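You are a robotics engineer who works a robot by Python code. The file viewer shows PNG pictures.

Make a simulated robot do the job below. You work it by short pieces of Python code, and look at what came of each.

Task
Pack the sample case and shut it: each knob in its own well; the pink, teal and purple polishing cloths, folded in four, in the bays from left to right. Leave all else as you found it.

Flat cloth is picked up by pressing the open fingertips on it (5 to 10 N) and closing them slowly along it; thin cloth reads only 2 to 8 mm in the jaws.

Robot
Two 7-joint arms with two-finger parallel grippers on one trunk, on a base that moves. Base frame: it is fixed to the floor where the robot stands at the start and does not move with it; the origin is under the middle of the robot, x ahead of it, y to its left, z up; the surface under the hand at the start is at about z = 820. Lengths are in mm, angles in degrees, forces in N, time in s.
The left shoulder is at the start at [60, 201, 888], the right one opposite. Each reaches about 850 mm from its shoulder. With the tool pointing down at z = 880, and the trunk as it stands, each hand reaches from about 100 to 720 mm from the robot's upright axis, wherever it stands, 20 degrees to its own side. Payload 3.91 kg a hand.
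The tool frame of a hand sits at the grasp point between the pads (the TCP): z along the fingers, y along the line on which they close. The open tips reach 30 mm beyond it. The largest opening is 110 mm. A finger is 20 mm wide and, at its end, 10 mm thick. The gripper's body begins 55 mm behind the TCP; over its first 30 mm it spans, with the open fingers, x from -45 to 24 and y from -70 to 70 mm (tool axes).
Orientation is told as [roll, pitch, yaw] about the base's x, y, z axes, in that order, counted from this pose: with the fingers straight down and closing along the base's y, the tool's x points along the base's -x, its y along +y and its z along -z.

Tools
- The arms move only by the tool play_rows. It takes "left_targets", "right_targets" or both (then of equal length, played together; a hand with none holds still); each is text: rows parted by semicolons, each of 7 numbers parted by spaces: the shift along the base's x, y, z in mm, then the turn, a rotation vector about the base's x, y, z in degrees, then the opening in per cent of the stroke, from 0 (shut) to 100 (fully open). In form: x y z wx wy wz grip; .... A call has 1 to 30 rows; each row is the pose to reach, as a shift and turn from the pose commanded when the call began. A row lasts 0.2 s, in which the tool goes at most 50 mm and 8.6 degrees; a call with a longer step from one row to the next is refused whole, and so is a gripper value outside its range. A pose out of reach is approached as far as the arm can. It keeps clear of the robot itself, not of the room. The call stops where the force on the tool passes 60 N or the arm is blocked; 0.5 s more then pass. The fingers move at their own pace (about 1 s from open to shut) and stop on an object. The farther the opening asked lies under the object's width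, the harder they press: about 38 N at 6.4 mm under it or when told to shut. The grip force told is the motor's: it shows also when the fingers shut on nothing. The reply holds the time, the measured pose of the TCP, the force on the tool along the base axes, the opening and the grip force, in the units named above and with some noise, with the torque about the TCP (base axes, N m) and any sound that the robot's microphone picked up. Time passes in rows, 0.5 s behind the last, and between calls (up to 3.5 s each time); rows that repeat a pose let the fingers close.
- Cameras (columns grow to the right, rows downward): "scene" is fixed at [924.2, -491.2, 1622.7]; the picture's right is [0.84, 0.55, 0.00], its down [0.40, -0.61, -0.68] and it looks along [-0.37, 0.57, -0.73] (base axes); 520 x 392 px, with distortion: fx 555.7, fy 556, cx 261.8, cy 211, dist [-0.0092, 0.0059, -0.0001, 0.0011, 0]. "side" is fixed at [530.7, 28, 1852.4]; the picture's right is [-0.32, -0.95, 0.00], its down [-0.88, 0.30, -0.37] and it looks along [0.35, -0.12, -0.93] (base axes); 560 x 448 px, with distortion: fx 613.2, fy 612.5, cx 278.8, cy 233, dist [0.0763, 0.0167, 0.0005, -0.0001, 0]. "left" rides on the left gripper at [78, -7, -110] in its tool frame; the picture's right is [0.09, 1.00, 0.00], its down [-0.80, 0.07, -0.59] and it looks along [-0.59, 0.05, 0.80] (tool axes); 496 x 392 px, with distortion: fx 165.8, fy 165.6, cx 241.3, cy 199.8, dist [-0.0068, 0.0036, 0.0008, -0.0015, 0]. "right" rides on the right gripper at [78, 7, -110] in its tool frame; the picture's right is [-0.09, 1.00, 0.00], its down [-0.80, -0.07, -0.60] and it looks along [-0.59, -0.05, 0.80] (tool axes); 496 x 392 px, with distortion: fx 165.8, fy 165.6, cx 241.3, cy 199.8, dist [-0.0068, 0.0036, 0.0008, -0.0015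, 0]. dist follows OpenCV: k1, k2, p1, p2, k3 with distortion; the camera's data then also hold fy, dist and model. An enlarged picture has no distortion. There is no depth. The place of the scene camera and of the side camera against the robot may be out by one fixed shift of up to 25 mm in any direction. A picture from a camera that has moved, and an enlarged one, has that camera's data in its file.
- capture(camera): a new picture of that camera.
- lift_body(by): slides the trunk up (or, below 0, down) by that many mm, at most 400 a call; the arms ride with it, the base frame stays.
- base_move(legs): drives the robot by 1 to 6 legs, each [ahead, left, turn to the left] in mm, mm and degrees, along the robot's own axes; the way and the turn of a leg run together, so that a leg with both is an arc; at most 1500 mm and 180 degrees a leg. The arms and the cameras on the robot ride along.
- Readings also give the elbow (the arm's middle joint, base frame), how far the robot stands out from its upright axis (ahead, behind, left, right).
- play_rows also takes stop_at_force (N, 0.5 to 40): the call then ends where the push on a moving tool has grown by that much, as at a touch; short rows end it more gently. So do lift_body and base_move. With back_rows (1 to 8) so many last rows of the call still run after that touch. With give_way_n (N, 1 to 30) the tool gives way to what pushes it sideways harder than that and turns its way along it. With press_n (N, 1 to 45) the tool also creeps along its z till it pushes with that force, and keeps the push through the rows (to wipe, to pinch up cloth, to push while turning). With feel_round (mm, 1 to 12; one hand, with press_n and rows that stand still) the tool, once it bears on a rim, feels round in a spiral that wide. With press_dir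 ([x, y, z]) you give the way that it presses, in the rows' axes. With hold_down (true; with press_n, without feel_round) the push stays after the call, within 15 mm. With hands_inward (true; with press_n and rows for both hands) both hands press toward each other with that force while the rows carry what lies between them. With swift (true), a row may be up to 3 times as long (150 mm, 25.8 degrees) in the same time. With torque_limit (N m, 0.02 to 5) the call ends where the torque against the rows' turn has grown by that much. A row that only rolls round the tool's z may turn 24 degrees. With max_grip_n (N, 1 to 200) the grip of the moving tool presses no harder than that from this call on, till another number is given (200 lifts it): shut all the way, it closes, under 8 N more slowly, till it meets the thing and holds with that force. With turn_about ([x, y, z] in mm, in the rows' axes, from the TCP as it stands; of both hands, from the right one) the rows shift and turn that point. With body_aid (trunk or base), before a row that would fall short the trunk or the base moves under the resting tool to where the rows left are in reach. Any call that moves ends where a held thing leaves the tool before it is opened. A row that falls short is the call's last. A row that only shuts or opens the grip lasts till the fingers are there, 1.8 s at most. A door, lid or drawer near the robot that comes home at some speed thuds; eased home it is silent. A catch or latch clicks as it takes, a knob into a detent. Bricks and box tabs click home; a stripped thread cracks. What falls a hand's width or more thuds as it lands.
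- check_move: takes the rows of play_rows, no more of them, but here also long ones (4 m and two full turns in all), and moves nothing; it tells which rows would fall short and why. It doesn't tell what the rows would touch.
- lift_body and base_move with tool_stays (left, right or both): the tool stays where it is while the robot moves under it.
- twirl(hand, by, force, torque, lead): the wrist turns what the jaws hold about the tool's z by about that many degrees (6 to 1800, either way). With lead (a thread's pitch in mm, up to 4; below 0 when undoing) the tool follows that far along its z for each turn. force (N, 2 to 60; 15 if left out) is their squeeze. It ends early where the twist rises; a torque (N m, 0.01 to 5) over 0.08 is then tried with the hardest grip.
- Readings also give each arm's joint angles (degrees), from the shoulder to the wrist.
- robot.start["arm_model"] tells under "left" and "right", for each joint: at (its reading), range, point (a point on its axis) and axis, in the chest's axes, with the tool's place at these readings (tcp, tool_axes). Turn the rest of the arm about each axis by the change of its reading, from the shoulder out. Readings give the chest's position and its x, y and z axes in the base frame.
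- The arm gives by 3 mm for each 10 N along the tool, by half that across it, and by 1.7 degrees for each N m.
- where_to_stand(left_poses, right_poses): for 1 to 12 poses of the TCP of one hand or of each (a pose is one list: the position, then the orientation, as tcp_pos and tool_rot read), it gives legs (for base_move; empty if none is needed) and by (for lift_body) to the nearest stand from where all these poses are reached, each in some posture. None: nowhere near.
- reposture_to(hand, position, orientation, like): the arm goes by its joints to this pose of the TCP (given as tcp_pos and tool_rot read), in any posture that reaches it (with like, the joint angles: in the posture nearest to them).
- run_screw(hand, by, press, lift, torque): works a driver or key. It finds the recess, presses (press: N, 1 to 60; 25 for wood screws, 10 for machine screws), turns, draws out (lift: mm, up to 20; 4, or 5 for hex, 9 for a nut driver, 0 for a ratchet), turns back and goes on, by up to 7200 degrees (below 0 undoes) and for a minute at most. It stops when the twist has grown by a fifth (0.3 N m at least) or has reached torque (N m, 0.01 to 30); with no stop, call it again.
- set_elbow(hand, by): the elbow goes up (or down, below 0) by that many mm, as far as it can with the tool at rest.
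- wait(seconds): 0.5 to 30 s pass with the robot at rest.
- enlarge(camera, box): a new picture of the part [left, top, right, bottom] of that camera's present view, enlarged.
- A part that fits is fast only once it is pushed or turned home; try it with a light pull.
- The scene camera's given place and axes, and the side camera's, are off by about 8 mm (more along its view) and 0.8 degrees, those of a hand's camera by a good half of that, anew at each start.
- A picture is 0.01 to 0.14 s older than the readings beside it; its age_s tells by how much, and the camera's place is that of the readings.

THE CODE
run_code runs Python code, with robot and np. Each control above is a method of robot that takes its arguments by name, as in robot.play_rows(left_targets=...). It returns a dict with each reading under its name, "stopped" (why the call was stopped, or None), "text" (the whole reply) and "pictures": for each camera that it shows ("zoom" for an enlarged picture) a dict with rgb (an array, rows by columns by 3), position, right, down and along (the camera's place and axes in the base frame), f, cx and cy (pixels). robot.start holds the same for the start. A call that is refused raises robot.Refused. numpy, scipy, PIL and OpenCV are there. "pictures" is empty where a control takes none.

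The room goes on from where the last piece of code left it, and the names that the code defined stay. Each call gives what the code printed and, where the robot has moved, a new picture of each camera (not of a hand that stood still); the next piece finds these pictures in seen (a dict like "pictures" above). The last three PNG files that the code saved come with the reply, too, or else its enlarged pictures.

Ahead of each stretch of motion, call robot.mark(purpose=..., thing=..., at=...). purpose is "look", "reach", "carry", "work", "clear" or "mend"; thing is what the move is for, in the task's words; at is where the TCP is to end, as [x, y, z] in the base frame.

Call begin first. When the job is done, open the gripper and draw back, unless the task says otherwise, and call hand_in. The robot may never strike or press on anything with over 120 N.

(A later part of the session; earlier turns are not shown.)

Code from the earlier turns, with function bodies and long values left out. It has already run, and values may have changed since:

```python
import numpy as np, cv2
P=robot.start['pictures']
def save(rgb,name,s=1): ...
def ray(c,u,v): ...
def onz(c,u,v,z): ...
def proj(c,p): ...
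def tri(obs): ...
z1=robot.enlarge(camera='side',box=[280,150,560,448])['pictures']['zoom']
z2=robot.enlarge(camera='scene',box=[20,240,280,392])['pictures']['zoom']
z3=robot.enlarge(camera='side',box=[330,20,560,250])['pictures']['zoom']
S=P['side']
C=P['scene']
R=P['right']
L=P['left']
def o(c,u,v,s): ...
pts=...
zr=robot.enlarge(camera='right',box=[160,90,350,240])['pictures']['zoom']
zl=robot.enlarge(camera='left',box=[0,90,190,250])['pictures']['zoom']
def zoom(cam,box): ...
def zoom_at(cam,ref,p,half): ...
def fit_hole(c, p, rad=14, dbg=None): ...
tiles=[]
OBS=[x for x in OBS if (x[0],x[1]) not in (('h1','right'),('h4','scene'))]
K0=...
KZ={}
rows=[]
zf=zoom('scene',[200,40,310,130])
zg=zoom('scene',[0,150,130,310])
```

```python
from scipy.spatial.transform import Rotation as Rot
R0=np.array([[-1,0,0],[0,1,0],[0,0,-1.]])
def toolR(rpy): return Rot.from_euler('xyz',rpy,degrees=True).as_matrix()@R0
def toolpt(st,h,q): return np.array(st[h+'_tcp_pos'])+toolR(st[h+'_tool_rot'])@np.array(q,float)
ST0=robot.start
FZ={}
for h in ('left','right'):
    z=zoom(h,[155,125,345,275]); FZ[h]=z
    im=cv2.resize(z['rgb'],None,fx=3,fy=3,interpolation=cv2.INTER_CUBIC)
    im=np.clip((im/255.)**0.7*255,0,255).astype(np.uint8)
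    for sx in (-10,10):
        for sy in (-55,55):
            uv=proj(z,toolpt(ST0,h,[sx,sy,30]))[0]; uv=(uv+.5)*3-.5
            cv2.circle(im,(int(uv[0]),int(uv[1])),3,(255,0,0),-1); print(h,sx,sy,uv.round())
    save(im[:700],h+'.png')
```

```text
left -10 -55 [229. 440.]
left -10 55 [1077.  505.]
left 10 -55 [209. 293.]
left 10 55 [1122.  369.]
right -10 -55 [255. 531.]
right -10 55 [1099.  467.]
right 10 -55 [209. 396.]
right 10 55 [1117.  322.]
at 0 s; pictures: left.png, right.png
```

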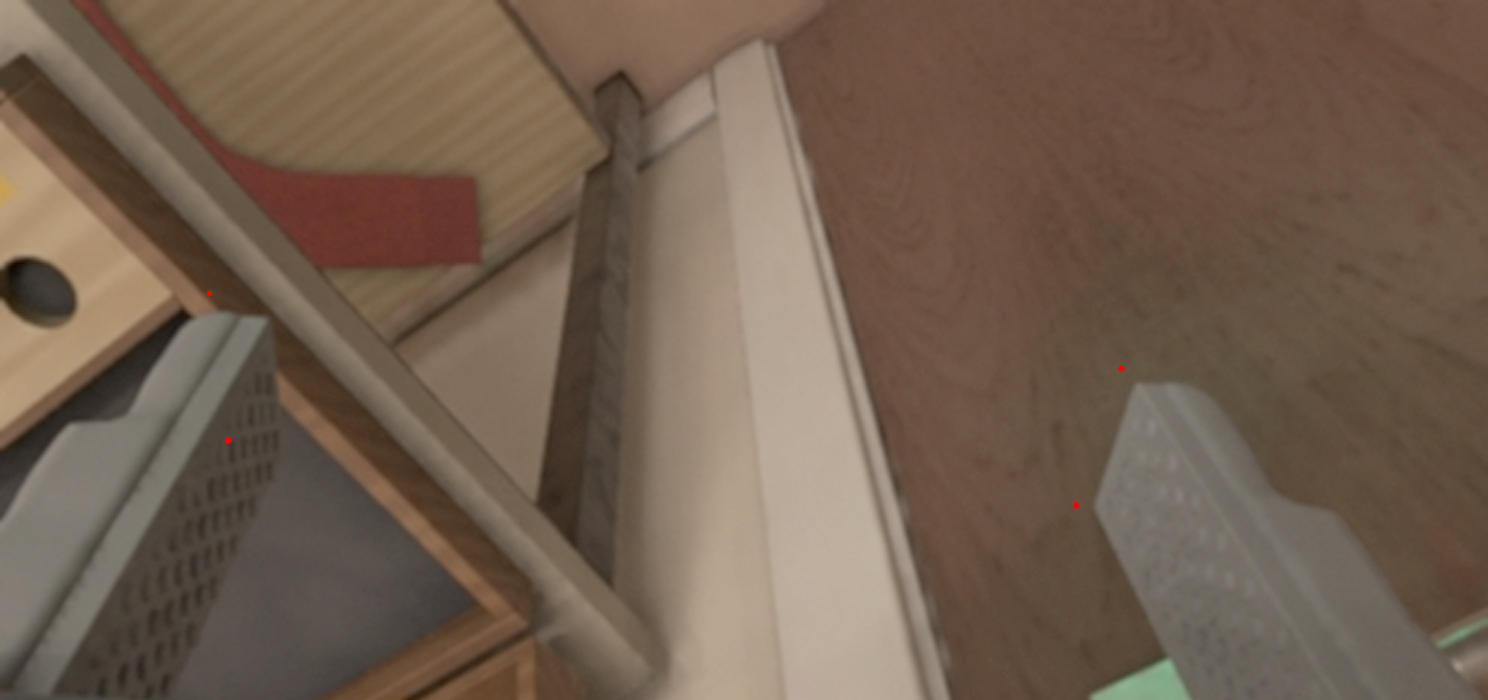

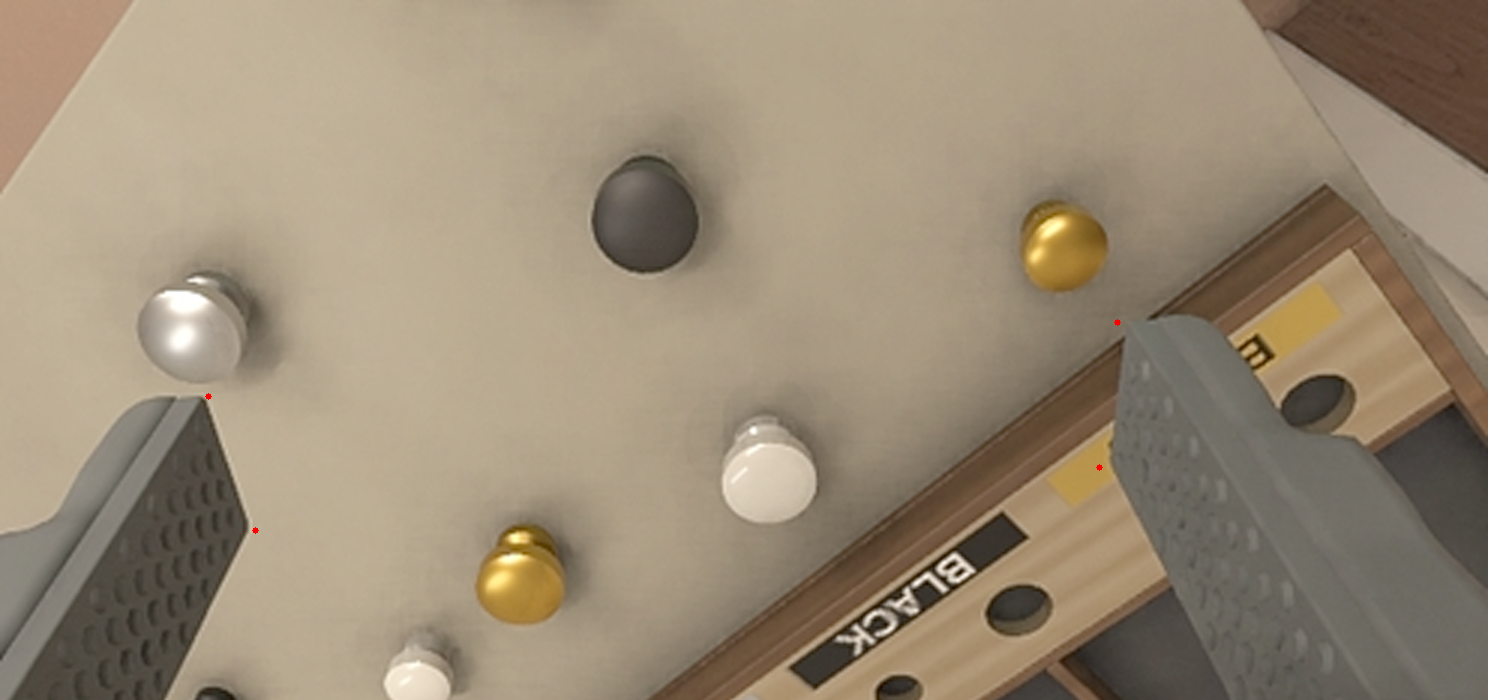

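```python
from scipy.optimize import least_squares
def cor(c,x):
    # correction in the camera's own axes: x[:3] mm, x[3:] degrees
    M=np.stack([c['right'],c['down'],c['along']],1); U,_,Vt=np.linalg.svd(M); M=U@Vt
    M2=M@Rot.from_rotvec(np.radians(x[3:6])).as_matrix()
    d=dict(c); d['position']=np.asarray(c['position'],float)+M@x[:3]; d['right'],d['down'],d['along']=M2.T
    return d
def us(u,v,s): return (u+.5)/s-.5,(v+.5)/s-.5
FOBS=[] # (cam, pic, state, hand, (sx,sy), u, v, sigma)
for h,l in {'left':[((1,-1),270,319),((-1,-1),281,450),((1,1),1137,383),((-1,1),1095,507)],'right':[((1,-1),206,396),((-1,-1),249,528),((1,1),1126,322),((-1,1),1111,456)]}.items():
    for s,u,v in l: FOBS.append((h,FZ[h],ST0,h,s,*us(u,v,3),1.0))
FOBS+= [('scene',zf,ST0,'left',(1,1),*us(640,356,2),2.0),('scene',zf,ST0,'left',(-1,1),*us(724,386,2),2.0),
        ('scene',zg,ST0,'right',(1,1),*us(462,312,2),2.0),('scene',zg,ST0,'right',(-1,1),*us(511,340,2),2.0)]
OBS+=[('tc','scene',zg,*us(283,731,2),1.0),('tc','right',R,*us(606,57,2.5),1.0),
      ('cfl_b','right',zr,*us(858,305,2),1.0),('cfl_b','left',zl,*us(791,203,2),1.0),
      ('cfr_t','left',zl,*us(290,668,2),1.5),('cfr_t','side',z3,363,347,1.0),
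      ('teal_c','left',zl,*us(206,586,2),1.5),('teal_c','side',z3,424,387,1.0),
      ('pur_c','left',zl,*us(73,526,2),1.5),('pur_c','side',z3,495,415,1.0)]
CN=['side','scene','left','right']
CAL={k:np.zeros(6) for k in CN}
def bundle():
    names=sorted(set(x[0] for x in OBS))
    p0=[tri([(x[2],x[3],x[4]) for x in OBS if x[0]==n])[0] for n in names]
    x0=np.r_[np.concatenate([CAL[k] for k in CN]),10,55,30,np.ravel(p0)]
    def f(x):
        cal={k:x[6*i:6*i+6] for i,k in enumerate(CN)}; fg=x[24:27]; pp=dict(zip(names,x[27:].reshape(-1,3)))
        r=[]
        for k in CN:
            r+=list(cal[k][:3]/(14 if k in('side','scene') else 3)); r+=list(cal[k][3:]/(0.6 if k in('side','scene') else 0.35))
        r+=list((fg-[10,55,30])/0.7)
        for n,k,c,u,v,s in OBS: r+=list((proj(cor(c,cal[k]),pp[n])[0]-[u,v])/s)
        for k,c,st,h,sg,u,v,s in FOBS:
            w=st[h+'_gripper_width']/2-55
            r+=list((proj(cor(c,cal[k]),toolpt(st,h,[sg[0]*fg[0],sg[1]*(fg[1]+w),fg[2]]))[0]-[u,v])/s)
        hz=np.array([pp['h%d'%i][2] for i in range(1,9)]); r+=list((hz-hz.mean())/0.1)
        return np.array(r)
    s=least_squares(f,x0,loss='soft_l1',f_scale=2)
    cov=np.linalg.inv(s.jac.T@s.jac); sd=np.sqrt(np.diag(cov))
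    for i,k in enumerate(CN): CAL[k]=s.x[6*i:6*i+6]; print(k,CAL[k].round(2),sd[6*i:6*i+6].round(2))
    print('finger',s.x[24:27].round(2),'rms',np.sqrt(np.mean(s.fun**2)).round(2),'max',np.abs(s.fun).max().round(2))
    return dict(zip(names,s.x[27:].reshape(-1,3))),dict(zip(names,sd[27:].reshape(-1,3))),s
PP,SD,sol=bundle()
for k in PP: print(k,PP[k].round(1),SD[k].round(1))
```

```text
side [ 2.790e+00  1.359e+01 -8.150e+00 -2.000e-01 -1.000e-02 -4.300e-01] [8.14 8.74 4.74 0.48 0.44 0.25]
scene [ -5.29 -15.53  10.03  -0.21  -0.13   0.11] [4.73 4.91 2.74 0.32 0.31 0.22]
left [-4.55 -0.46 -6.67  0.09 -0.06  0.3 ] [0.67 0.78 1.65 0.22 0.19 0.15]
right [-0.03  1.02  3.16  0.36 -0.12  0.08] [0.64 0.73 1.54 0.2  0.19 0.16]
finger [ 9.39 54.82 30.1 ] rms 0.42 max 2.22
cfl_b [524.4 -56.6 821.7] [1.3 1.2 2.3]
cfr_t [ 851.7 -448.   844.7] [2.9 2.9 3.5]
h1 [590.5 -56.8 846.5] [1.2 0.8 1.7]
h2 [ 627.7 -101.3  846.5] [1.3 0.8 1.7]
h3 [ 668.8 -150.3  846.5] [1.4 0.9 1.7]
h4 [ 706.  -194.7  846.5] [1.6 1.1 1.7]
h5 [ 746.9 -243.7  846.5] [1.8 1.2 1.7]
h6 [ 784.2 -288.3  846.5] [1.9 1.4 1.7]
h7 [ 825.2 -337.3  846.5] [2.2 1.7 1.7]
h8 [ 862.5 -381.8  846.5] [2.4 1.9 1.7]
pur_c [ 758.4 -547.6  819. ] [2.9 3.8 3.8]
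tc [ 287.1 -243.   814.9] [2.2 1.8 4.8]
teal_c [ 804.7 -497.4  818.7] [3.  3.3 3.7]
at 0 s; pictures: none, as the robot has not moved
```

```python
TH=np.radians(39.93); O=np.array([287.,-243.,0]); EU=np.array([np.sin(TH),-np.cos(TH),0]); EV=np.array([np.cos(TH),np.sin(TH),0]); EZ=np.array([0,0,1.])
def W(u,v,z): return O+EU*u+EV*v+EZ*z
def T(p):
    p=np.asarray(p,float); return np.stack([(p-O)@EU,(p-O)@EV,p[...,2]],-1)
ZT=820.
def cc(c,nm): return cor(c,CAL[nm])
def ortho(c,box,z,s=2,grid=50,gamma=1.0):
    u0,u1,v0,v1=box
    U,V=np.meshgrid(np.arange(u0,u1,1/s),np.arange(v1,v0,-1/s))
    Q=O+U[...,None]*EU+V[...,None]*EV+z*EZ
    uv=proj(c,Q.reshape(-1,3)).reshape(*U.shape,2).astype(np.float32)
    back=((Q-c['position'])@c['along'])<1; uv[back]=-100
    im=cv2.remap(c['rgb'],uv[...,0],uv[...,1],cv2.INTER_CUBIC)
    if gamma!=1: im=np.clip((im/255.)**gamma*255,0,255).astype(np.uint8)
    if grid:
        ov=im.copy()
        for u in np.arange(np.ceil(u0/grid)*grid,u1,grid):
            x=int(round((u-u0)*s)); cv2.line(ov,(x,0),(x,im.shape[0]),(255,255,255),1)
        for v in np.arange(np.ceil(v0/grid)*grid,v1,grid):
            y=int(round((v1-v)*s)); cv2.line(ov,(0,y),(im.shape[1],y),(255,255,255),1)
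        im=cv2.addWeighted(im,0.75,ov,0.25,0)
        for u in np.arange(np.ceil(u0/grid)*grid,u1,grid): cv2.putText(im,str(int(u)),(int((u-u0)*s)+2,12),0,0.42,(255,255,0),1)
        for v in np.arange(np.ceil(v0/grid)*grid,v1,grid): cv2.putText(im,str(int(v)),(2,int((v1-v)*s)-2),0,0.42,(0,255,255),1)
    return im
save(ortho(cc(S,'side'),(-50,950,-50,700),ZT,1.4),'a.png')
save(ortho(cc(R,'right'),(-200,1300,-500,700),ZT,0.9,100),'b.png')
save(ortho(cc(L,'left'),(-200,1300,-500,700),ZT,0.9,100),'c.png')
for k in PP: print(k,T(PP[k]).round(1))
print('robot',T([0,0,0]))
```

```text
cfl_b [  9.4 301.7 821.7]
cfr_t [519.6 301.4 844.7]
h1 [ 52.  352.3 846.5]
h2 [110.  352.2 846.5]
h3 [174.  352.3 846.5]
h4 [231.9 352.3 846.5]
h5 [295.8 352.2 846.5]
h6 [353.9 352.2 846.5]
h7 [417.7 352.2 846.5]
h8 [475.8 352.2 846.5]
pur_c [536.1 165.9 819. ]
tc [  0.    0.  814.9]
teal_c [527.3 233.7 818.7]
robot [-370.55079493  -64.11012695    0.        ]
at 0 s; pictures: a.png, b.png, c.png
```

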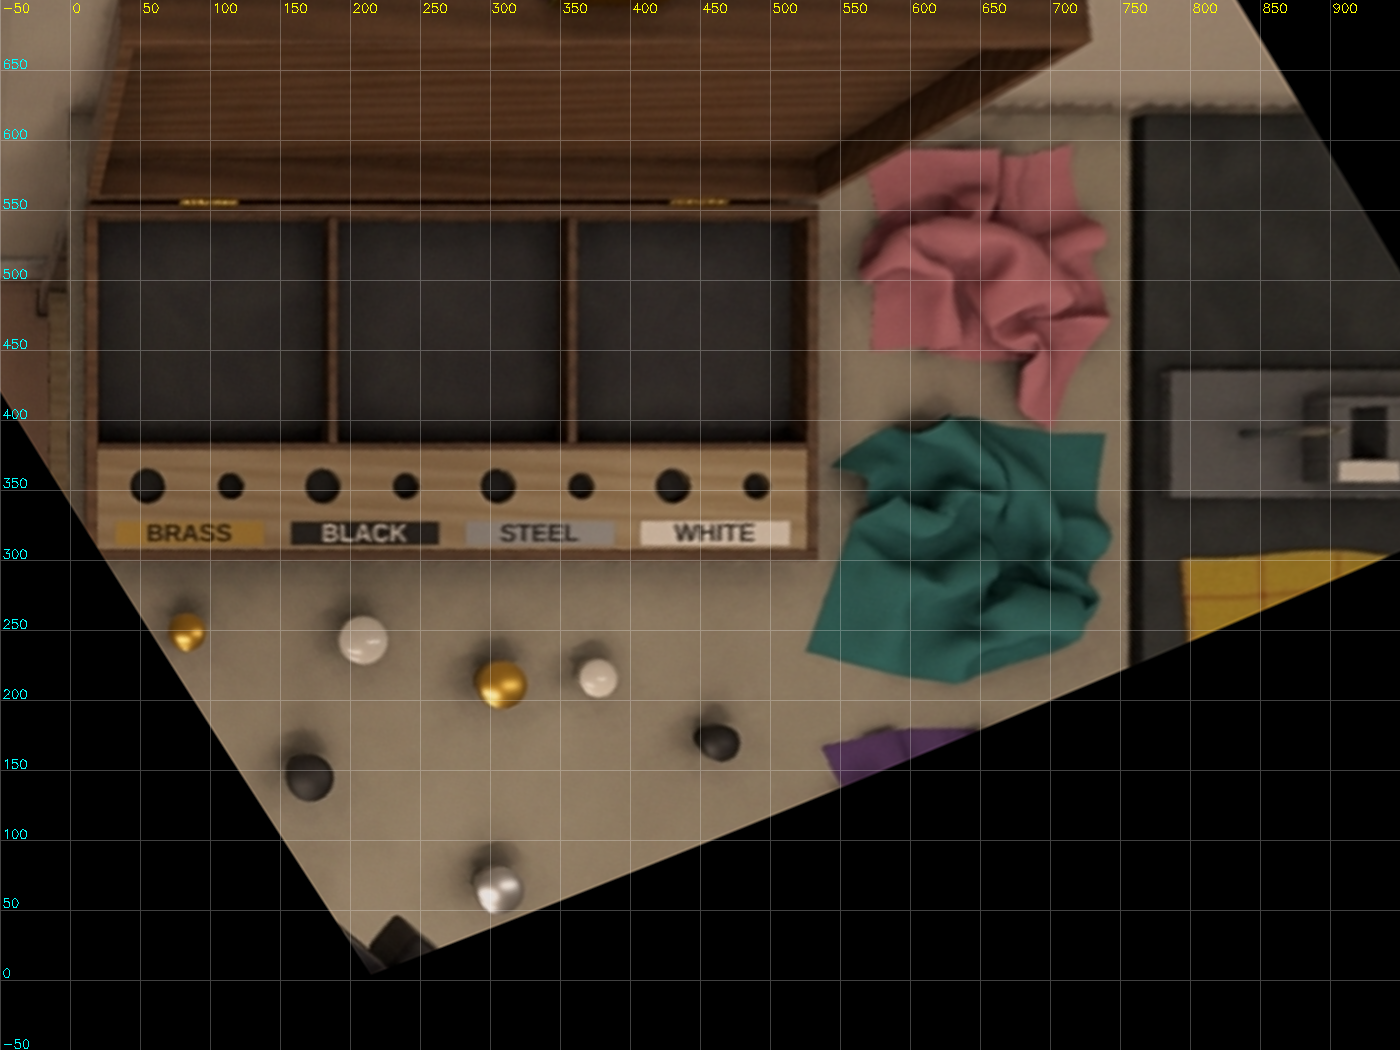

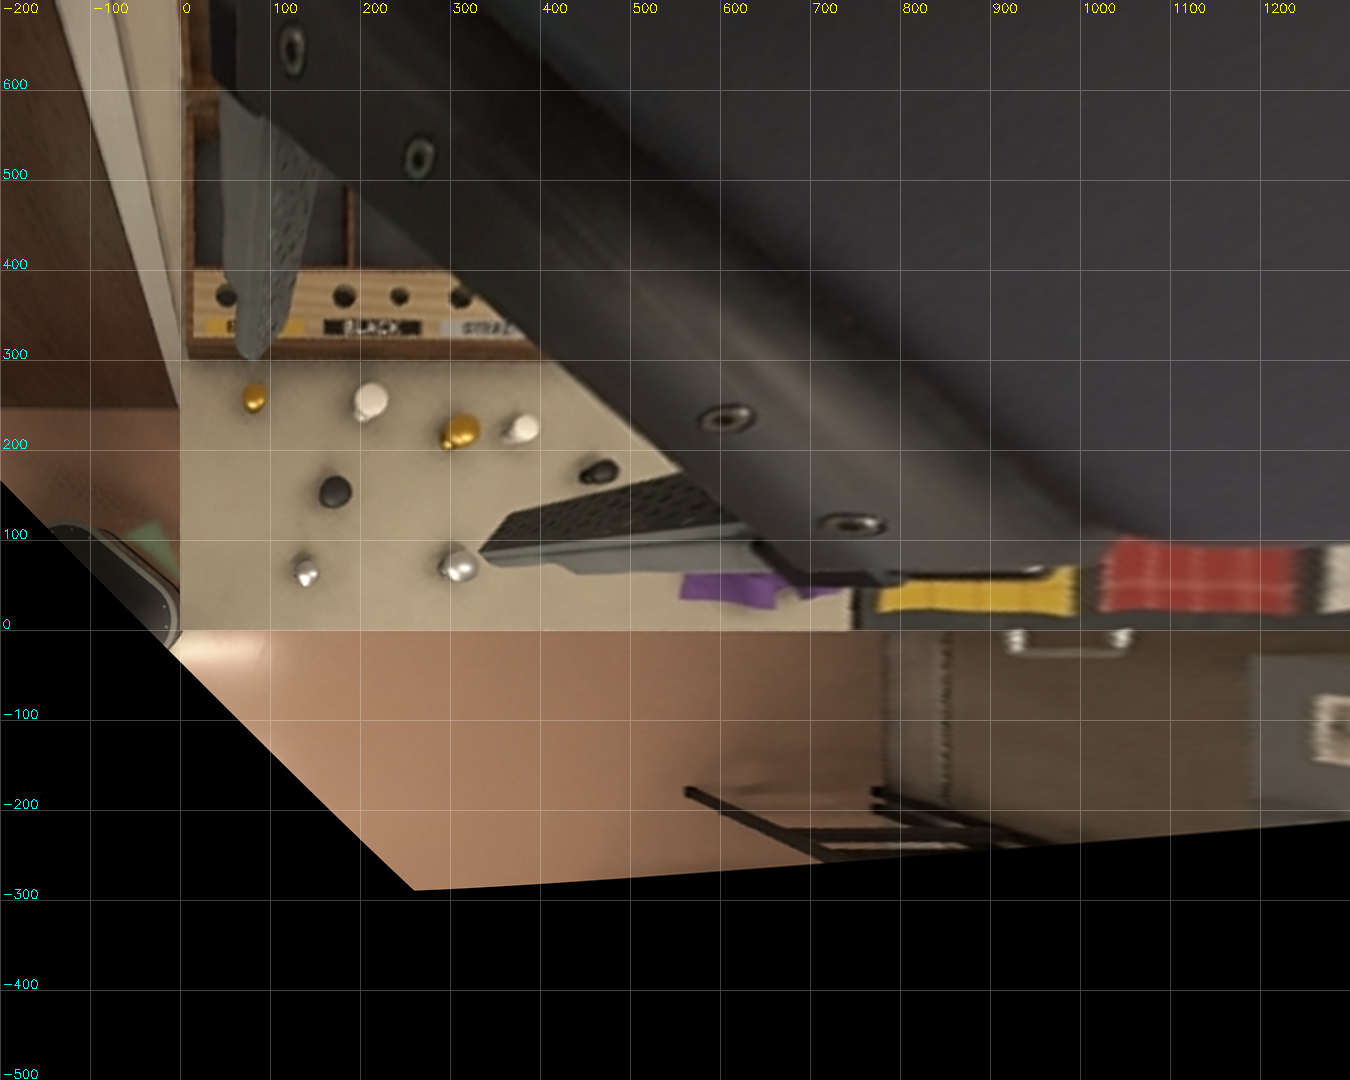

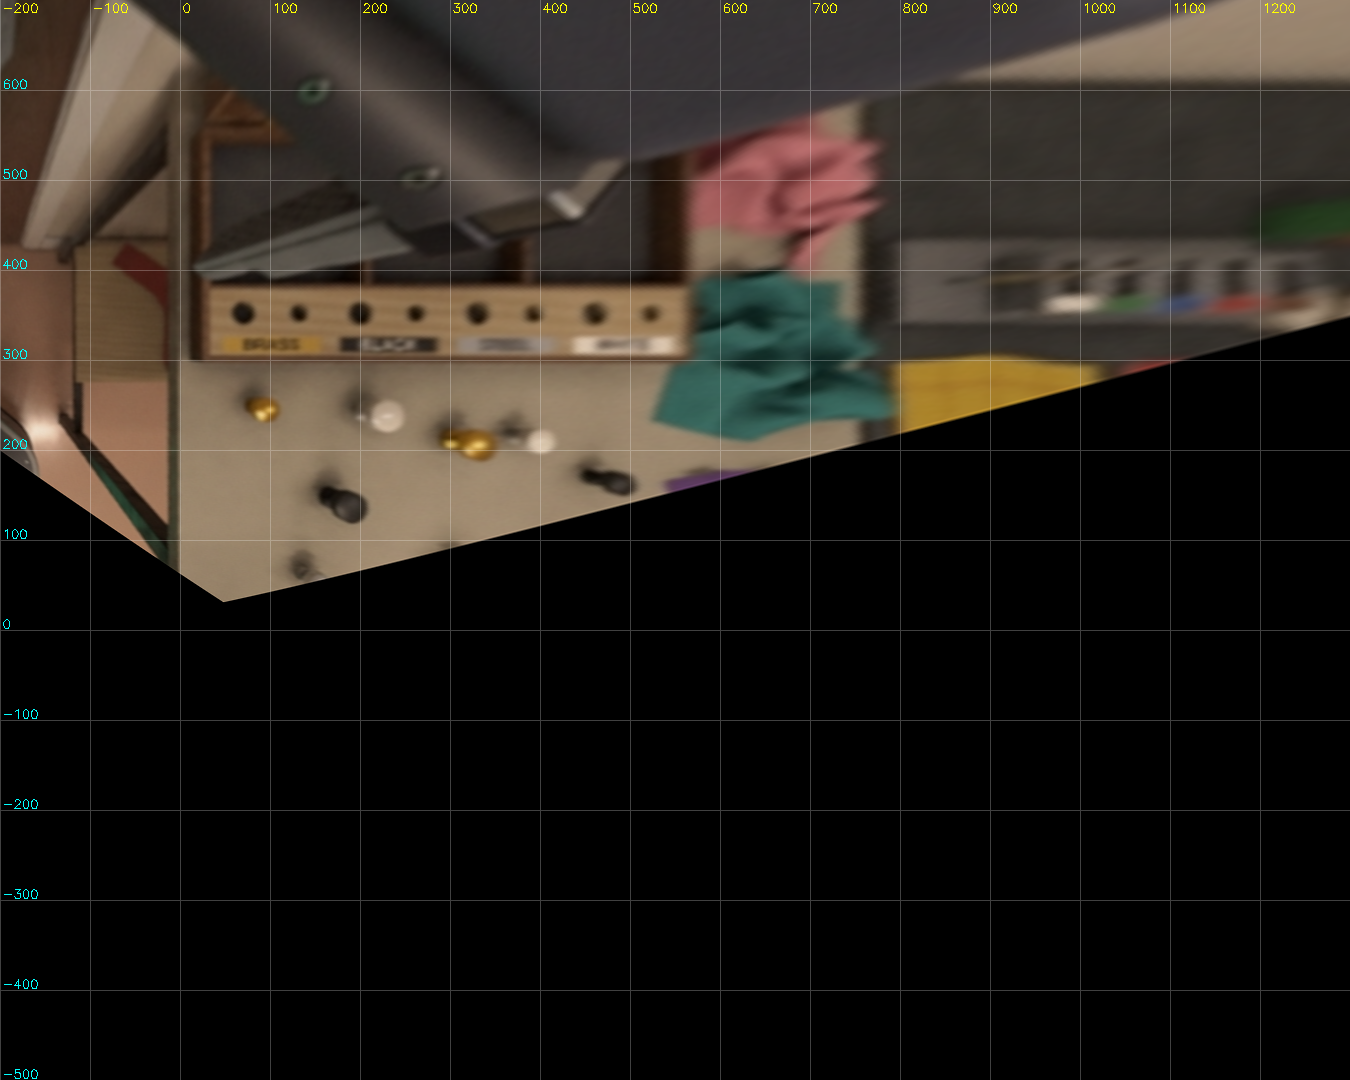

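```python
AM=robot.start['arm_model']
def fk(h,q,allp=False):
    m=AM[h]; Rm=np.eye(3); t=np.zeros(3); pts_=[]; axs=[]
    for i in range(7):
        p=np.array(m['point'][i]); a=np.array(m['axis'][i]); a=a/np.linalg.norm(a)
        pts_.append(Rm@p+t); axs.append(Rm@a)
        Ri=Rot.from_rotvec(a*np.radians(q[i]-m['at'][i])).as_matrix()
        t=Rm@(p-Ri@p)+t; Rm=Rm@Ri
    tp=Rm@np.array(m['tcp'])+t; tR=Rm@np.array(m['tool_axes']).T
    return (tp,tR,np.array(pts_),np.array(axs)) if allp else (tp,tR)
def ik(h,p,Rt,q0=None,marg=4):
    rg=np.array(AM[h]['range']); q0=np.array(AM[h]['at'] if q0 is None else q0,float)
    lo,hi=rg[:,0]+marg,rg[:,1]-marg; lo[3]=12
    q0=np.clip(q0,lo+.1,hi-.1)
    def f(q):
        tp,tR=fk(h,q); return np.r_[tp-p,Rot.from_matrix(tR@Rt.T).as_rotvec()*300,(q-q0)*0.02]
    s=least_squares(f,q0,bounds=(lo,hi),max_nfev=60); return s.x,float(np.linalg.norm(s.fun[:6]))
# reach ahead for tool straight down, by trunk height, TCP height, and side offset
for lift in (0,100,200,258):
  for z in (850,950,1100):
    out=[]
    for y in (200,50,-100):
        ok=[x for x in range(200,780,40) if ik('left',np.array([x,y,z-887.4-lift]),R0)[1]<1.5]
        out.append((y,(min(ok),max(ok)) if ok else None))
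    print(lift,z,out)
Rc,Lc,Cc=cc(R,'right'),cc(L,'left'),cc(C,'scene')
print('base screws',tri([o(Rc,652,67,2.5),o(Lc,428,15,2.5)]),tri([o(Rc,817,57,2.5),o(Lc,598,47,2.5)]),tri([o(Rc,850,42,2.5),o(cc(zg,'scene'),980,651,2)]))
for z in (660,700,740):
    print(z,[onz(*o(cc(zg,'scene'),u,v,2),z).round() for u,v in ((130,660),(560,440),(865,35),(185,768),(600,520),(885,145))])
for z in (200,250,300): print(z,[onz(*o(Rc,u,v,2.5),z).round() for u,v in ((640,100),(720,100),(800,85),(605,30),(885,5))])
```

```text
0 850 [(200, (200, 680)), (50, (200, 640)), (-100, (200, 600))]
0 950 [(200, (200, 640)), (50, (200, 600)), (-100, (200, 560))]
0 1100 [(200, (240, 480)), (50, (200, 440)), (-100, (200, 360))]
100 850 [(200, (240, 680)), (50, (200, 680)), (-100, (200, 600))]
100 950 [(200, (200, 680)), (50, (200, 640)), (-100, (200, 600))]
100 1100 [(200, (200, 600)), (50, (200, 560)), (-100, (200, 520))]
200 850 [(200, (240, 680)), (50, (200, 680)), (-100, (200, 600))]
200 950 [(200, (240, 680)), (50, (200, 680)), (-100, (200, 600))]
200 1100 [(200, (200, 640)), (50, (200, 640)), (-100, (200, 560))]
258 850 [(200, (240, 680)), (50, (200, 680)), (-100, (200, 600))]
258 950 [(200, (240, 680)), (50, (200, 680)), (-100, (200, 600))]
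258 1100 [(200, (200, 680)), (50, (200, 640)), (-100, (200, 600))]
base screws (array([ 200.19969051, -157.12765211,  260.94577671]), [2.9, 2.9]) (array([213.00586783, 108.74962577, 266.33502048]), [2.2, 2.2]) (array([211.04614649, 144.23875497, 329.63510805]), [12.3, 12.3])
660 [array([  85., -209.,  660.]), array([151., -18., 660.]), array([ 86., 273., 660.]), array([ 148., -233.,  660.]), array([200., -42., 660.]), array([150., 214., 660.])]
700 [array([ 119., -220.,  700.]), array([183., -37., 700.]), array([120., 242., 700.]), array([ 180., -243.,  700.]), array([230., -60., 700.]), array([181., 185., 700.])]
740 [array([ 153., -232.,  740.]), array([214., -56., 740.]), array([154., 210., 740.]), array([ 211., -253.,  740.]), array([259., -78., 740.]), array([213., 157., 740.])]
200 [array([ 227., -174.,  200.]), array([239., -29., 200.]), array([232., 111., 200.]), array([ 136., -229.,  200.]), array([150., 233., 200.])]
250 [array([ 233., -177.,  250.]), array([246., -40., 250.]), array([239.,  93., 250.]), array([ 147., -230.,  250.]), array([161., 209., 250.])]
300 [array([ 240., -181.,  300.]), array([252., -51., 300.]), array([246.,  76., 300.]), array([ 158., -231.,  300.]), array([171., 185., 300.])]
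at 0 s; pictures: none, as the robot has not moved
```

```python
def rz(a): return Rot.from_euler('z',a,degrees=True).as_matrix()
def leg(frm,to):
    # frm,to: (x,y,heading) in the base frame; constant-twist leg
    d=rz(-frm[2])[:2,:2]@(np.array(to[:2])-np.array(frm[:2])); th=to[2]-frm[2]; a=np.radians(th)
    k=1 if abs(a)<1e-4 else (a/2)/np.sin(a/2)
    b=k*(rz(-th/2)[:2,:2]@d); return [float(b[0]),float(b[1]),float(th)]
HD=np.degrees(TH)
def stand(u,v): p=W(u,v,0); return (p[0],p[1],HD)
ST=None
def rep(r,full=False):
    global ST; ST=r
    s='t=%.1f stop=%s'%(r['t'],r['stopped'])
    for h in ('left','right'):
        if h+'_tcp_pos' in r:
            s+='\n %s T=%s rot=%s F=%s w=%.1f g=%.1f'%(h,T(r[h+'_tcp_pos']).round(1),r[h+'_tool_rot'],r[h+'_wrist_force'],r[h+'_gripper_width'],r[h+'_grip_force'])
    print(s)
    if full: print(r['text'])
    return r
robot.mark(purpose='reach',thing='knobs (stand in front of the case)',at=W(150,218,1222).tolist())
r=robot.lift_body(by=110); rep(r)
l1=leg((0,0,0),stand(-110,-440)); l2=leg(stand(-110,-440),stand(290,-420)); print(l1,l2)
r=robot.base_move(legs=[l1,l2]); rep(r,True)
print(T([*r['robot x, y, heading'][:2],0]))
```

```text
t=1.8 stop=None
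 left T=[-165.4  400.5 1223.8] rot=[0.0, 0.2, -0.1] F=[1.1, -0.3, 0.5] w=110.1 g=0.0
 right T=[ 114.9  109.7 1230.5] rot=[0.1, 0.0, 0.0] F=[-0.1, 0.3, 0.1] w=110.1 g=0.0
[-269.7614319704788, -380.89969809262567, 39.93000000000001] [19.999999999999897, -400.0, 0.0]
t=7.0 stop=None
 left T=[ 167.3   64.5 1223.8] rot=[0.1, 0.0, 38.9] F=[-0.3, 0.4, -0.2] w=110.1 g=0.1
 right T=[ 567.4   12.1 1230.3] rot=[0.1, 0.1, 39.0] F=[-0.7, 0.2, -0.5] w=110.1 g=0.2
t: 7.0
left_tcp_pos: [443.8, -329.9, 1223.8]
left_tool_rot: [0.1, 0.0, 38.9]
left_wrist_force: [-0.3, 0.4, -0.2]
left_ft_torque: [0.02, 0.0, -0.01]
left_gripper_width: 110.1
left_grip_force: 0.1
left_joint angles: [-27.8, 31.5, -4.9, 40.4, -17.5, 115.3, 16.9]
left_elbow: [180.1, -433.8, 1297.5]
right_tcp_pos: [660.5, -670.3, 1230.3]
right_tool_rot: [0.1, 0.1, 39.0]
right_wrist_force: [-0.7, 0.2, -0.5]
right_ft_torque: [0.02, -0.01, 0.03]
right_gripper_width: 110.1
right_grip_force: 0.2
right_joint angles: [-9.5, 17.4, 7.3, 52.0, -23.6, 114.7, 7.3]
right_elbow: [461.6, -878.0, 1307.4]
trunk travel left (down, up): [-441.0, 149.0]
robot x, y, heading: [149.6, -746.6, 38.9]
stands out: [537.0, 287.0, 295.0, 366.0]
chest position: [153.4, -744.3, 996.9]
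chest axes: [[0.7783, 0.6279, -0.0019], [-0.6279, 0.7783, 0.0005], [0.0018, 0.0008, 1.0]]
[ 297.98481823 -428.59860955    0.        ]
at 7 s; pictures: scene, right, left, side
```

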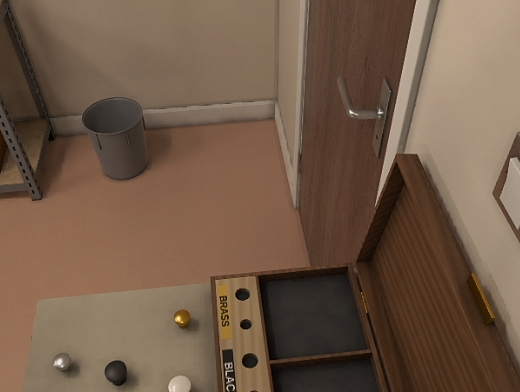

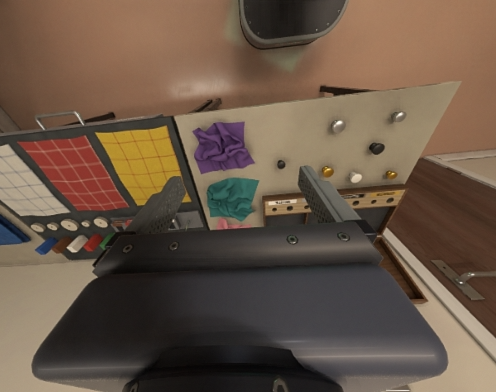

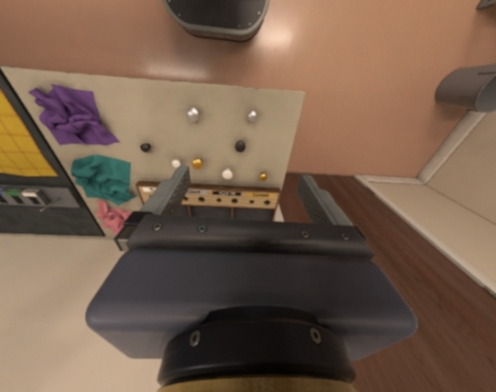

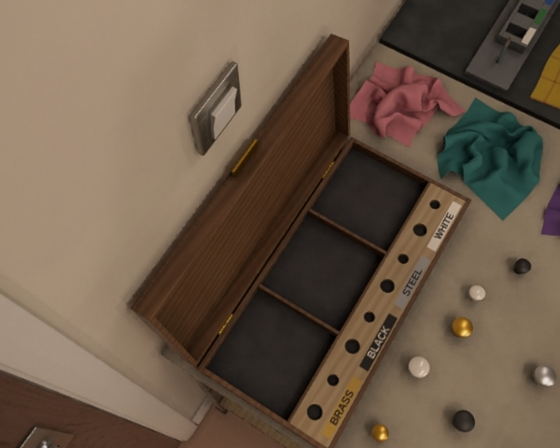

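```python
ST1=r; V1=dict(seen)
R1,L1=cc(V1['right'],'right'),cc(V1['left'],'left')
print('leg',T(onz(R1,218,100,0)).round(),T(onz(R1,324,88,0)).round(), 'handle',T(onz(R1,75,112,760)).round())
HU=[52,110,174,232,296,354,418,476]
tiles=[];NEW=[]
for nm in ('left','right'):
  for i in range(8):
    k='h%d'%(i+1); p=PP[k]
    z=zoom_at(nm,cc(V1[nm],nm),p,41); dbg=z['rgb'].copy()
    try:
        uv,pp,rr,e=fit_hole(cc(z,nm),p,12.5 if i%2==0 else 9.5,dbg)
        print(k,nm,(T(pp)-T(p)).round(1),round(rr,2),round(e,2))
        if e<0.15 and abs(rr-(12.5 if i%2==0 else 9.5))<0.4: NEW.append((k,nm,z,uv[0],uv[1],1.5))
    except Exception as ex: print(k,nm,'x'); uv=np.array([100.,100])
    tiles.append(cv2.getRectSubPix(dbg,(140,140),tuple(map(float,uv))))
save(np.vstack([np.hstack(tiles[i:i+8]) for i in range(0,len(tiles),8)]),'a.png')
zr1=zoom('right',[170,90,300,240]); 
save(ortho(cc(zr1,'right'),(480,800,0,480),ZT,2.5),'b.png')
save(ortho(R1,(-100,1300,-200,600),ZT,1,100),'c.png')
```

```text
leg [731.  31.   0.] [10. 38.  0.] handle [1080.  -38.  760.]
h1 left [1.7 0.3 0. ] 12.25 0.07
h2 left [1.3 0.4 0. ] 9.3 0.07
h3 left [1.  0.4 0. ] 12.3 0.08
h4 left [0.8 0.7 0. ] 9.29 0.06
h5 left [0.7 1.  0. ] 12.31 0.07
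h6 left [0.3 1.2 0. ] 9.21 0.17
h7 left [-2.1  1.9  0. ] 12.4 1.63
h8 left [0.3 1.  0. ] 8.98 1.07
h1 right [-1.1 -0.1  0. ] 12.5 0.06
h2 right [-1. -0.  0.] 9.51 0.07
h3 right [-0.7 -0.3  0. ] 12.47 0.06
h4 right [0.8 2.8 0. ] 6.17 1.28
h5 right [ 0.9 -2.6  0. ] 12.96 2.22
h6 right [-0.6 -0.6  0. ] 9.46 0.07
h7 right [-0.3 -1.1  0. ] 12.41 0.06
h8 right [-0.5 -1.2  0. ] 9.42 0.07
at 7 s; pictures: a.png, b.png, c.png
```

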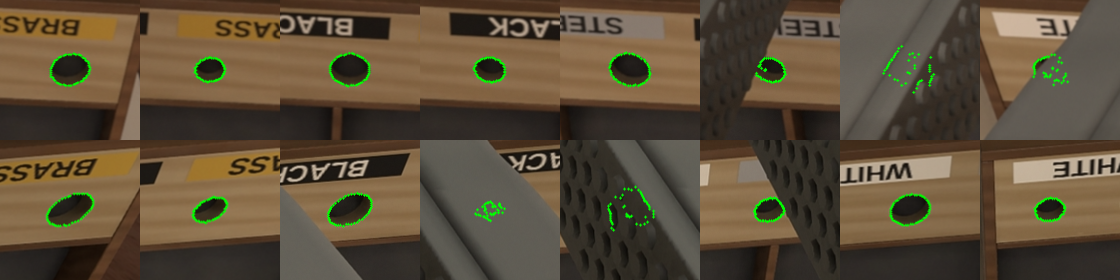

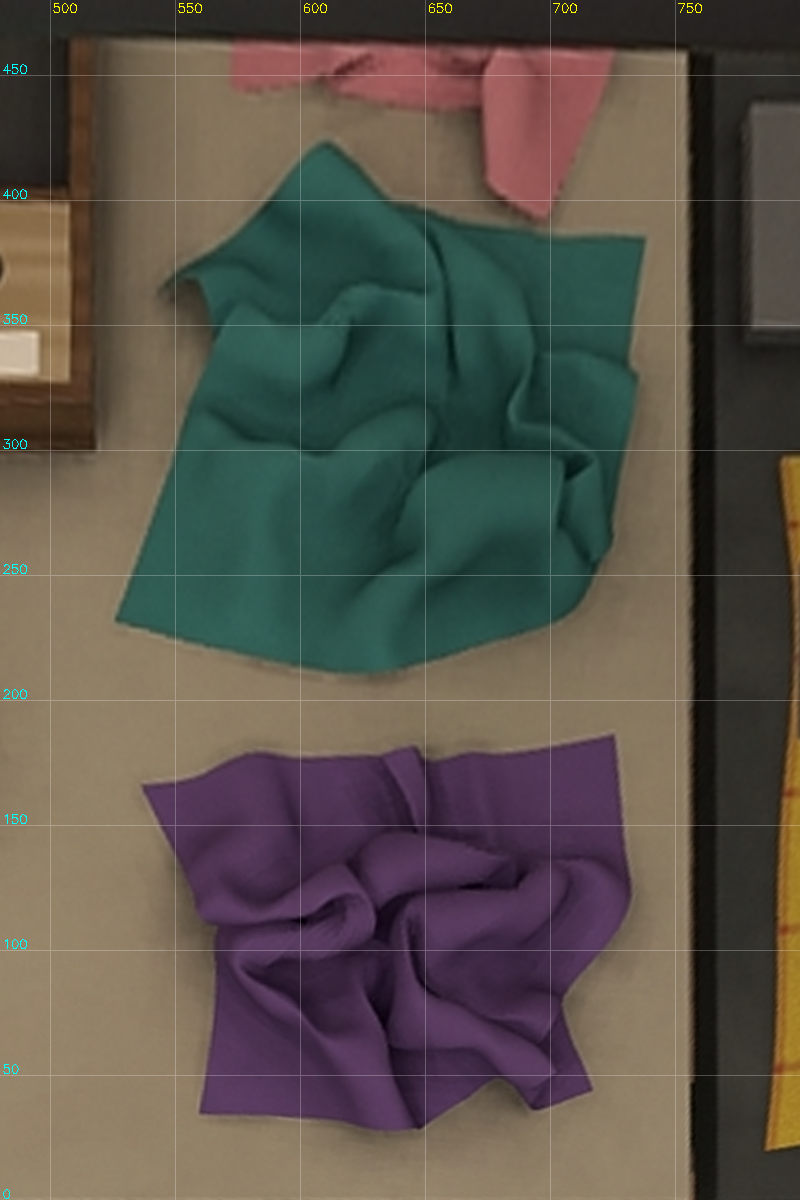

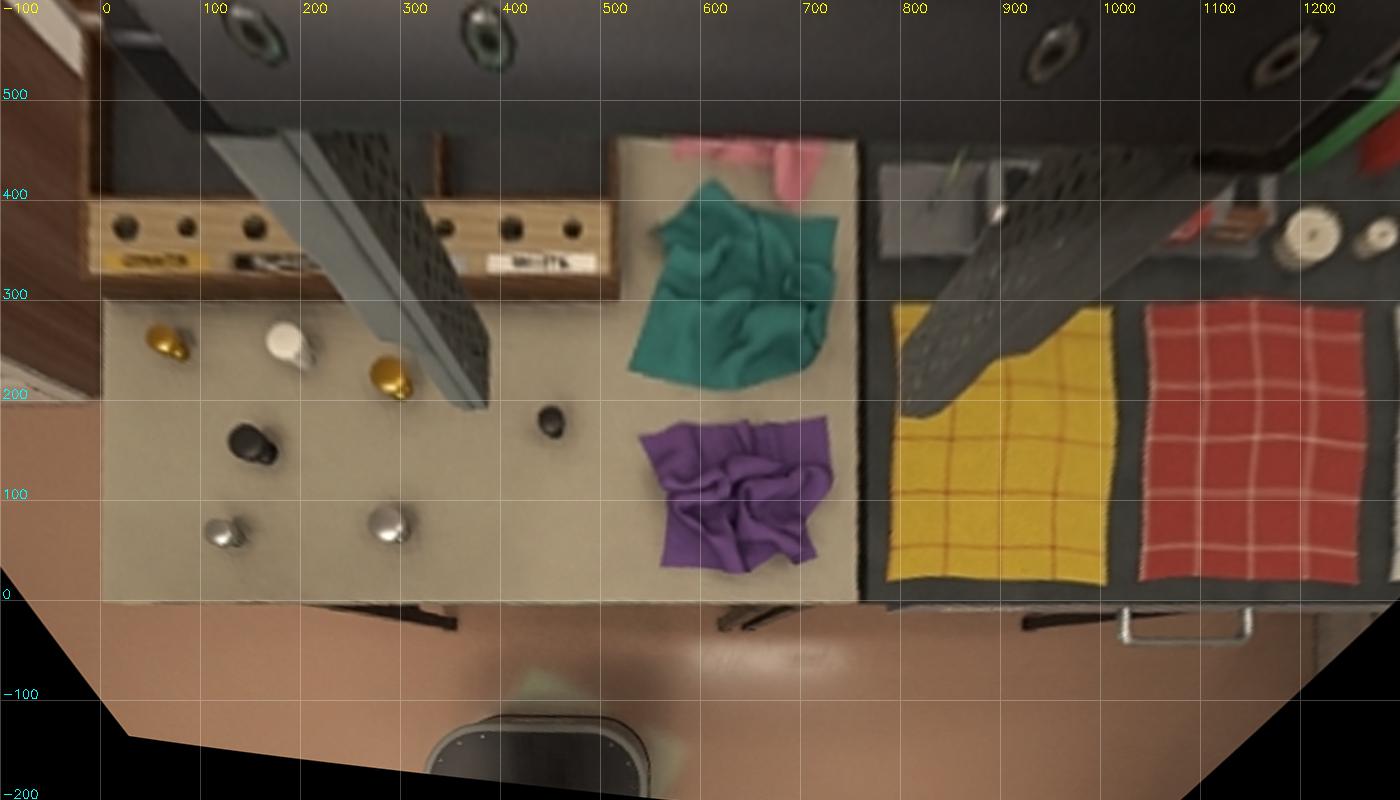

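```python
OBS+=NEW
PP,SD,sol=bundle()
for k in PP: print(k,T(PP[k]).round(1),SD[k].round(1))
KN={'brass_s':(82,250),'black_l':(168,148),'white_l':(207,245),'steel_s':(137,68),'steel_l':(302,70),'brass_l':(304,214),'white_s':(373,219),'black_s':(455,173)}
KV={k:[] for k in KN}
for (k,nm),z in KZ.items(): KV[k].append((nm,z))
for k,(u,v) in KN.items():
    for nm in ('left','right'):
        if (k,nm) in (('white_s','right'),): continue
        KV[k].append((nm,zoom_at(nm,cc(V1[nm],nm),W(u,v,835),41)))
from scipy.ndimage import map_coordinates as mc
from scipy.spatial import ConvexHull
from scipy.optimize import minimize
AN=np.linspace(0,2*np.pi,48,endpoint=False); CI=np.c_[np.cos(AN),np.sin(AN),0*AN]
def ring(p,r,z): return np.array([p[0],p[1],z])+r*CI
def hull(c,rs,p):
    q=proj(c,np.vstack([ring(p,r,z) for r,z in rs])); return q[ConvexHull(q).vertices]
def resamp(h,n=70):
    h=np.vstack([h,h[:1]]); s=np.r_[0,np.cumsum(np.linalg.norm(np.diff(h,axis=0),axis=1))]; t=np.linspace(0,s[-1],n,endpoint=False)
    q=np.c_[np.interp(t,s,h[:,0]),np.interp(t,s,h[:,1])]; d=np.roll(q,-1,0)-np.roll(q,1,0); nn=np.c_[d[:,1],-d[:,0]]; return q,nn/np.linalg.norm(nn,axis=1)[:,None]
def headrings(sh,z0):
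    rh,z1,z2,z3,rf,hf=sh
    return [(rh,z0+z1),(rh,z0+z2)]+[(rh*f,z0+z2+(z3-z2)*(1-f*f)) for f in (.8,.55,.2)]
def sil(c,p,sh,z0):
    hh=hull(c,headrings(sh,z0),p); q,n=resamp(hh)
    hf=hull(c,[(sh[4],z0),(sh[4],z0+sh[5])],p); q2,n2=resamp(hf,40)
    out=np.array([cv2.pointPolygonTest(hh.astype(np.float32),(float(a),float(b)),True)<-2 for a,b in q2])
    return q,n,q2[out],n2[out]
rows=[]
SH={'l':[17,24,30,35,11.5,8],'s':[13,19,24,28,8.5,7]}
for k in KN:
    row=[]
    for nm,z in KV[k]:
        c=cc(z,nm); p=W(*KN[k],0); uv=proj(c,W(*KN[k],838))[0]
        t=cv2.resize(cv2.getRectSubPix(z['rgb'],(150,150),tuple(map(float,uv))),(225,225))
        q,n,q2,n2=sil(c,p,SH[k[-1]],820)
        for a in np.vstack([q,q2]): 
            b=(a-uv+75)*1.5; cv2.circle(t,(int(b[0]),int(b[1])),1,(0,255,0),-1)
        row.append(t)
    while len(row)<6: row.append(row[0]*0)
    rows.append(np.hstack(row))
save(np.vstack(rows[:4]),'a.png');save(np.vstack(rows[4:]),'b.png')
```

```text
side [ 3.5  12.34 -7.98 -0.25 -0.04 -0.46] [7.99 8.3  3.46 0.45 0.43 0.21]
scene [ -3.58 -16.22   8.67  -0.27  -0.23   0.13] [4.45 3.72 1.87 0.24 0.28 0.15]
left [-4.69 -0.17 -7.34  0.15 -0.01  0.24] [0.36 0.59 1.51 0.12 0.07 0.08]
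right [ 0.44  0.82  2.74  0.29 -0.26  0.01] [0.31 0.62 1.47 0.14 0.07 0.09]
finger [ 9.42 55.   30.13] rms 0.42 max 2.45
cfl_b [ 10.  301.5 821.3] [1.  0.8 2. ]
cfr_t [520.1 301.7 844.6] [1.7 2.2 3.2]
h1 [ 52.5 352.2 846.2] [0.6 0.5 1.4]
h2 [110.6 352.2 846.2] [0.6 0.5 1.5]
h3 [174.6 352.3 846.2] [0.6 0.5 1.5]
h4 [232.5 352.4 846.2] [0.6 0.6 1.5]
h5 [296.4 352.4 846.2] [0.7 0.6 1.5]
h6 [354.4 352.4 846.2] [0.7 0.7 1.5]
h7 [418.3 352.4 846.2] [0.8 0.8 1.5]
h8 [476.3 352.4 846.2] [0.8 0.8 1.5]
pur_c [536.5 166.3 819.2] [1.6 2.9 3.3]
tc [ 8.000e-01 -6.000e-01  8.152e+02] [2.  1.5 3.5]
teal_c [527.8 234.  818.7] [1.6 2.5 3.3]
at 7 s; pictures: a.png, b.png
```

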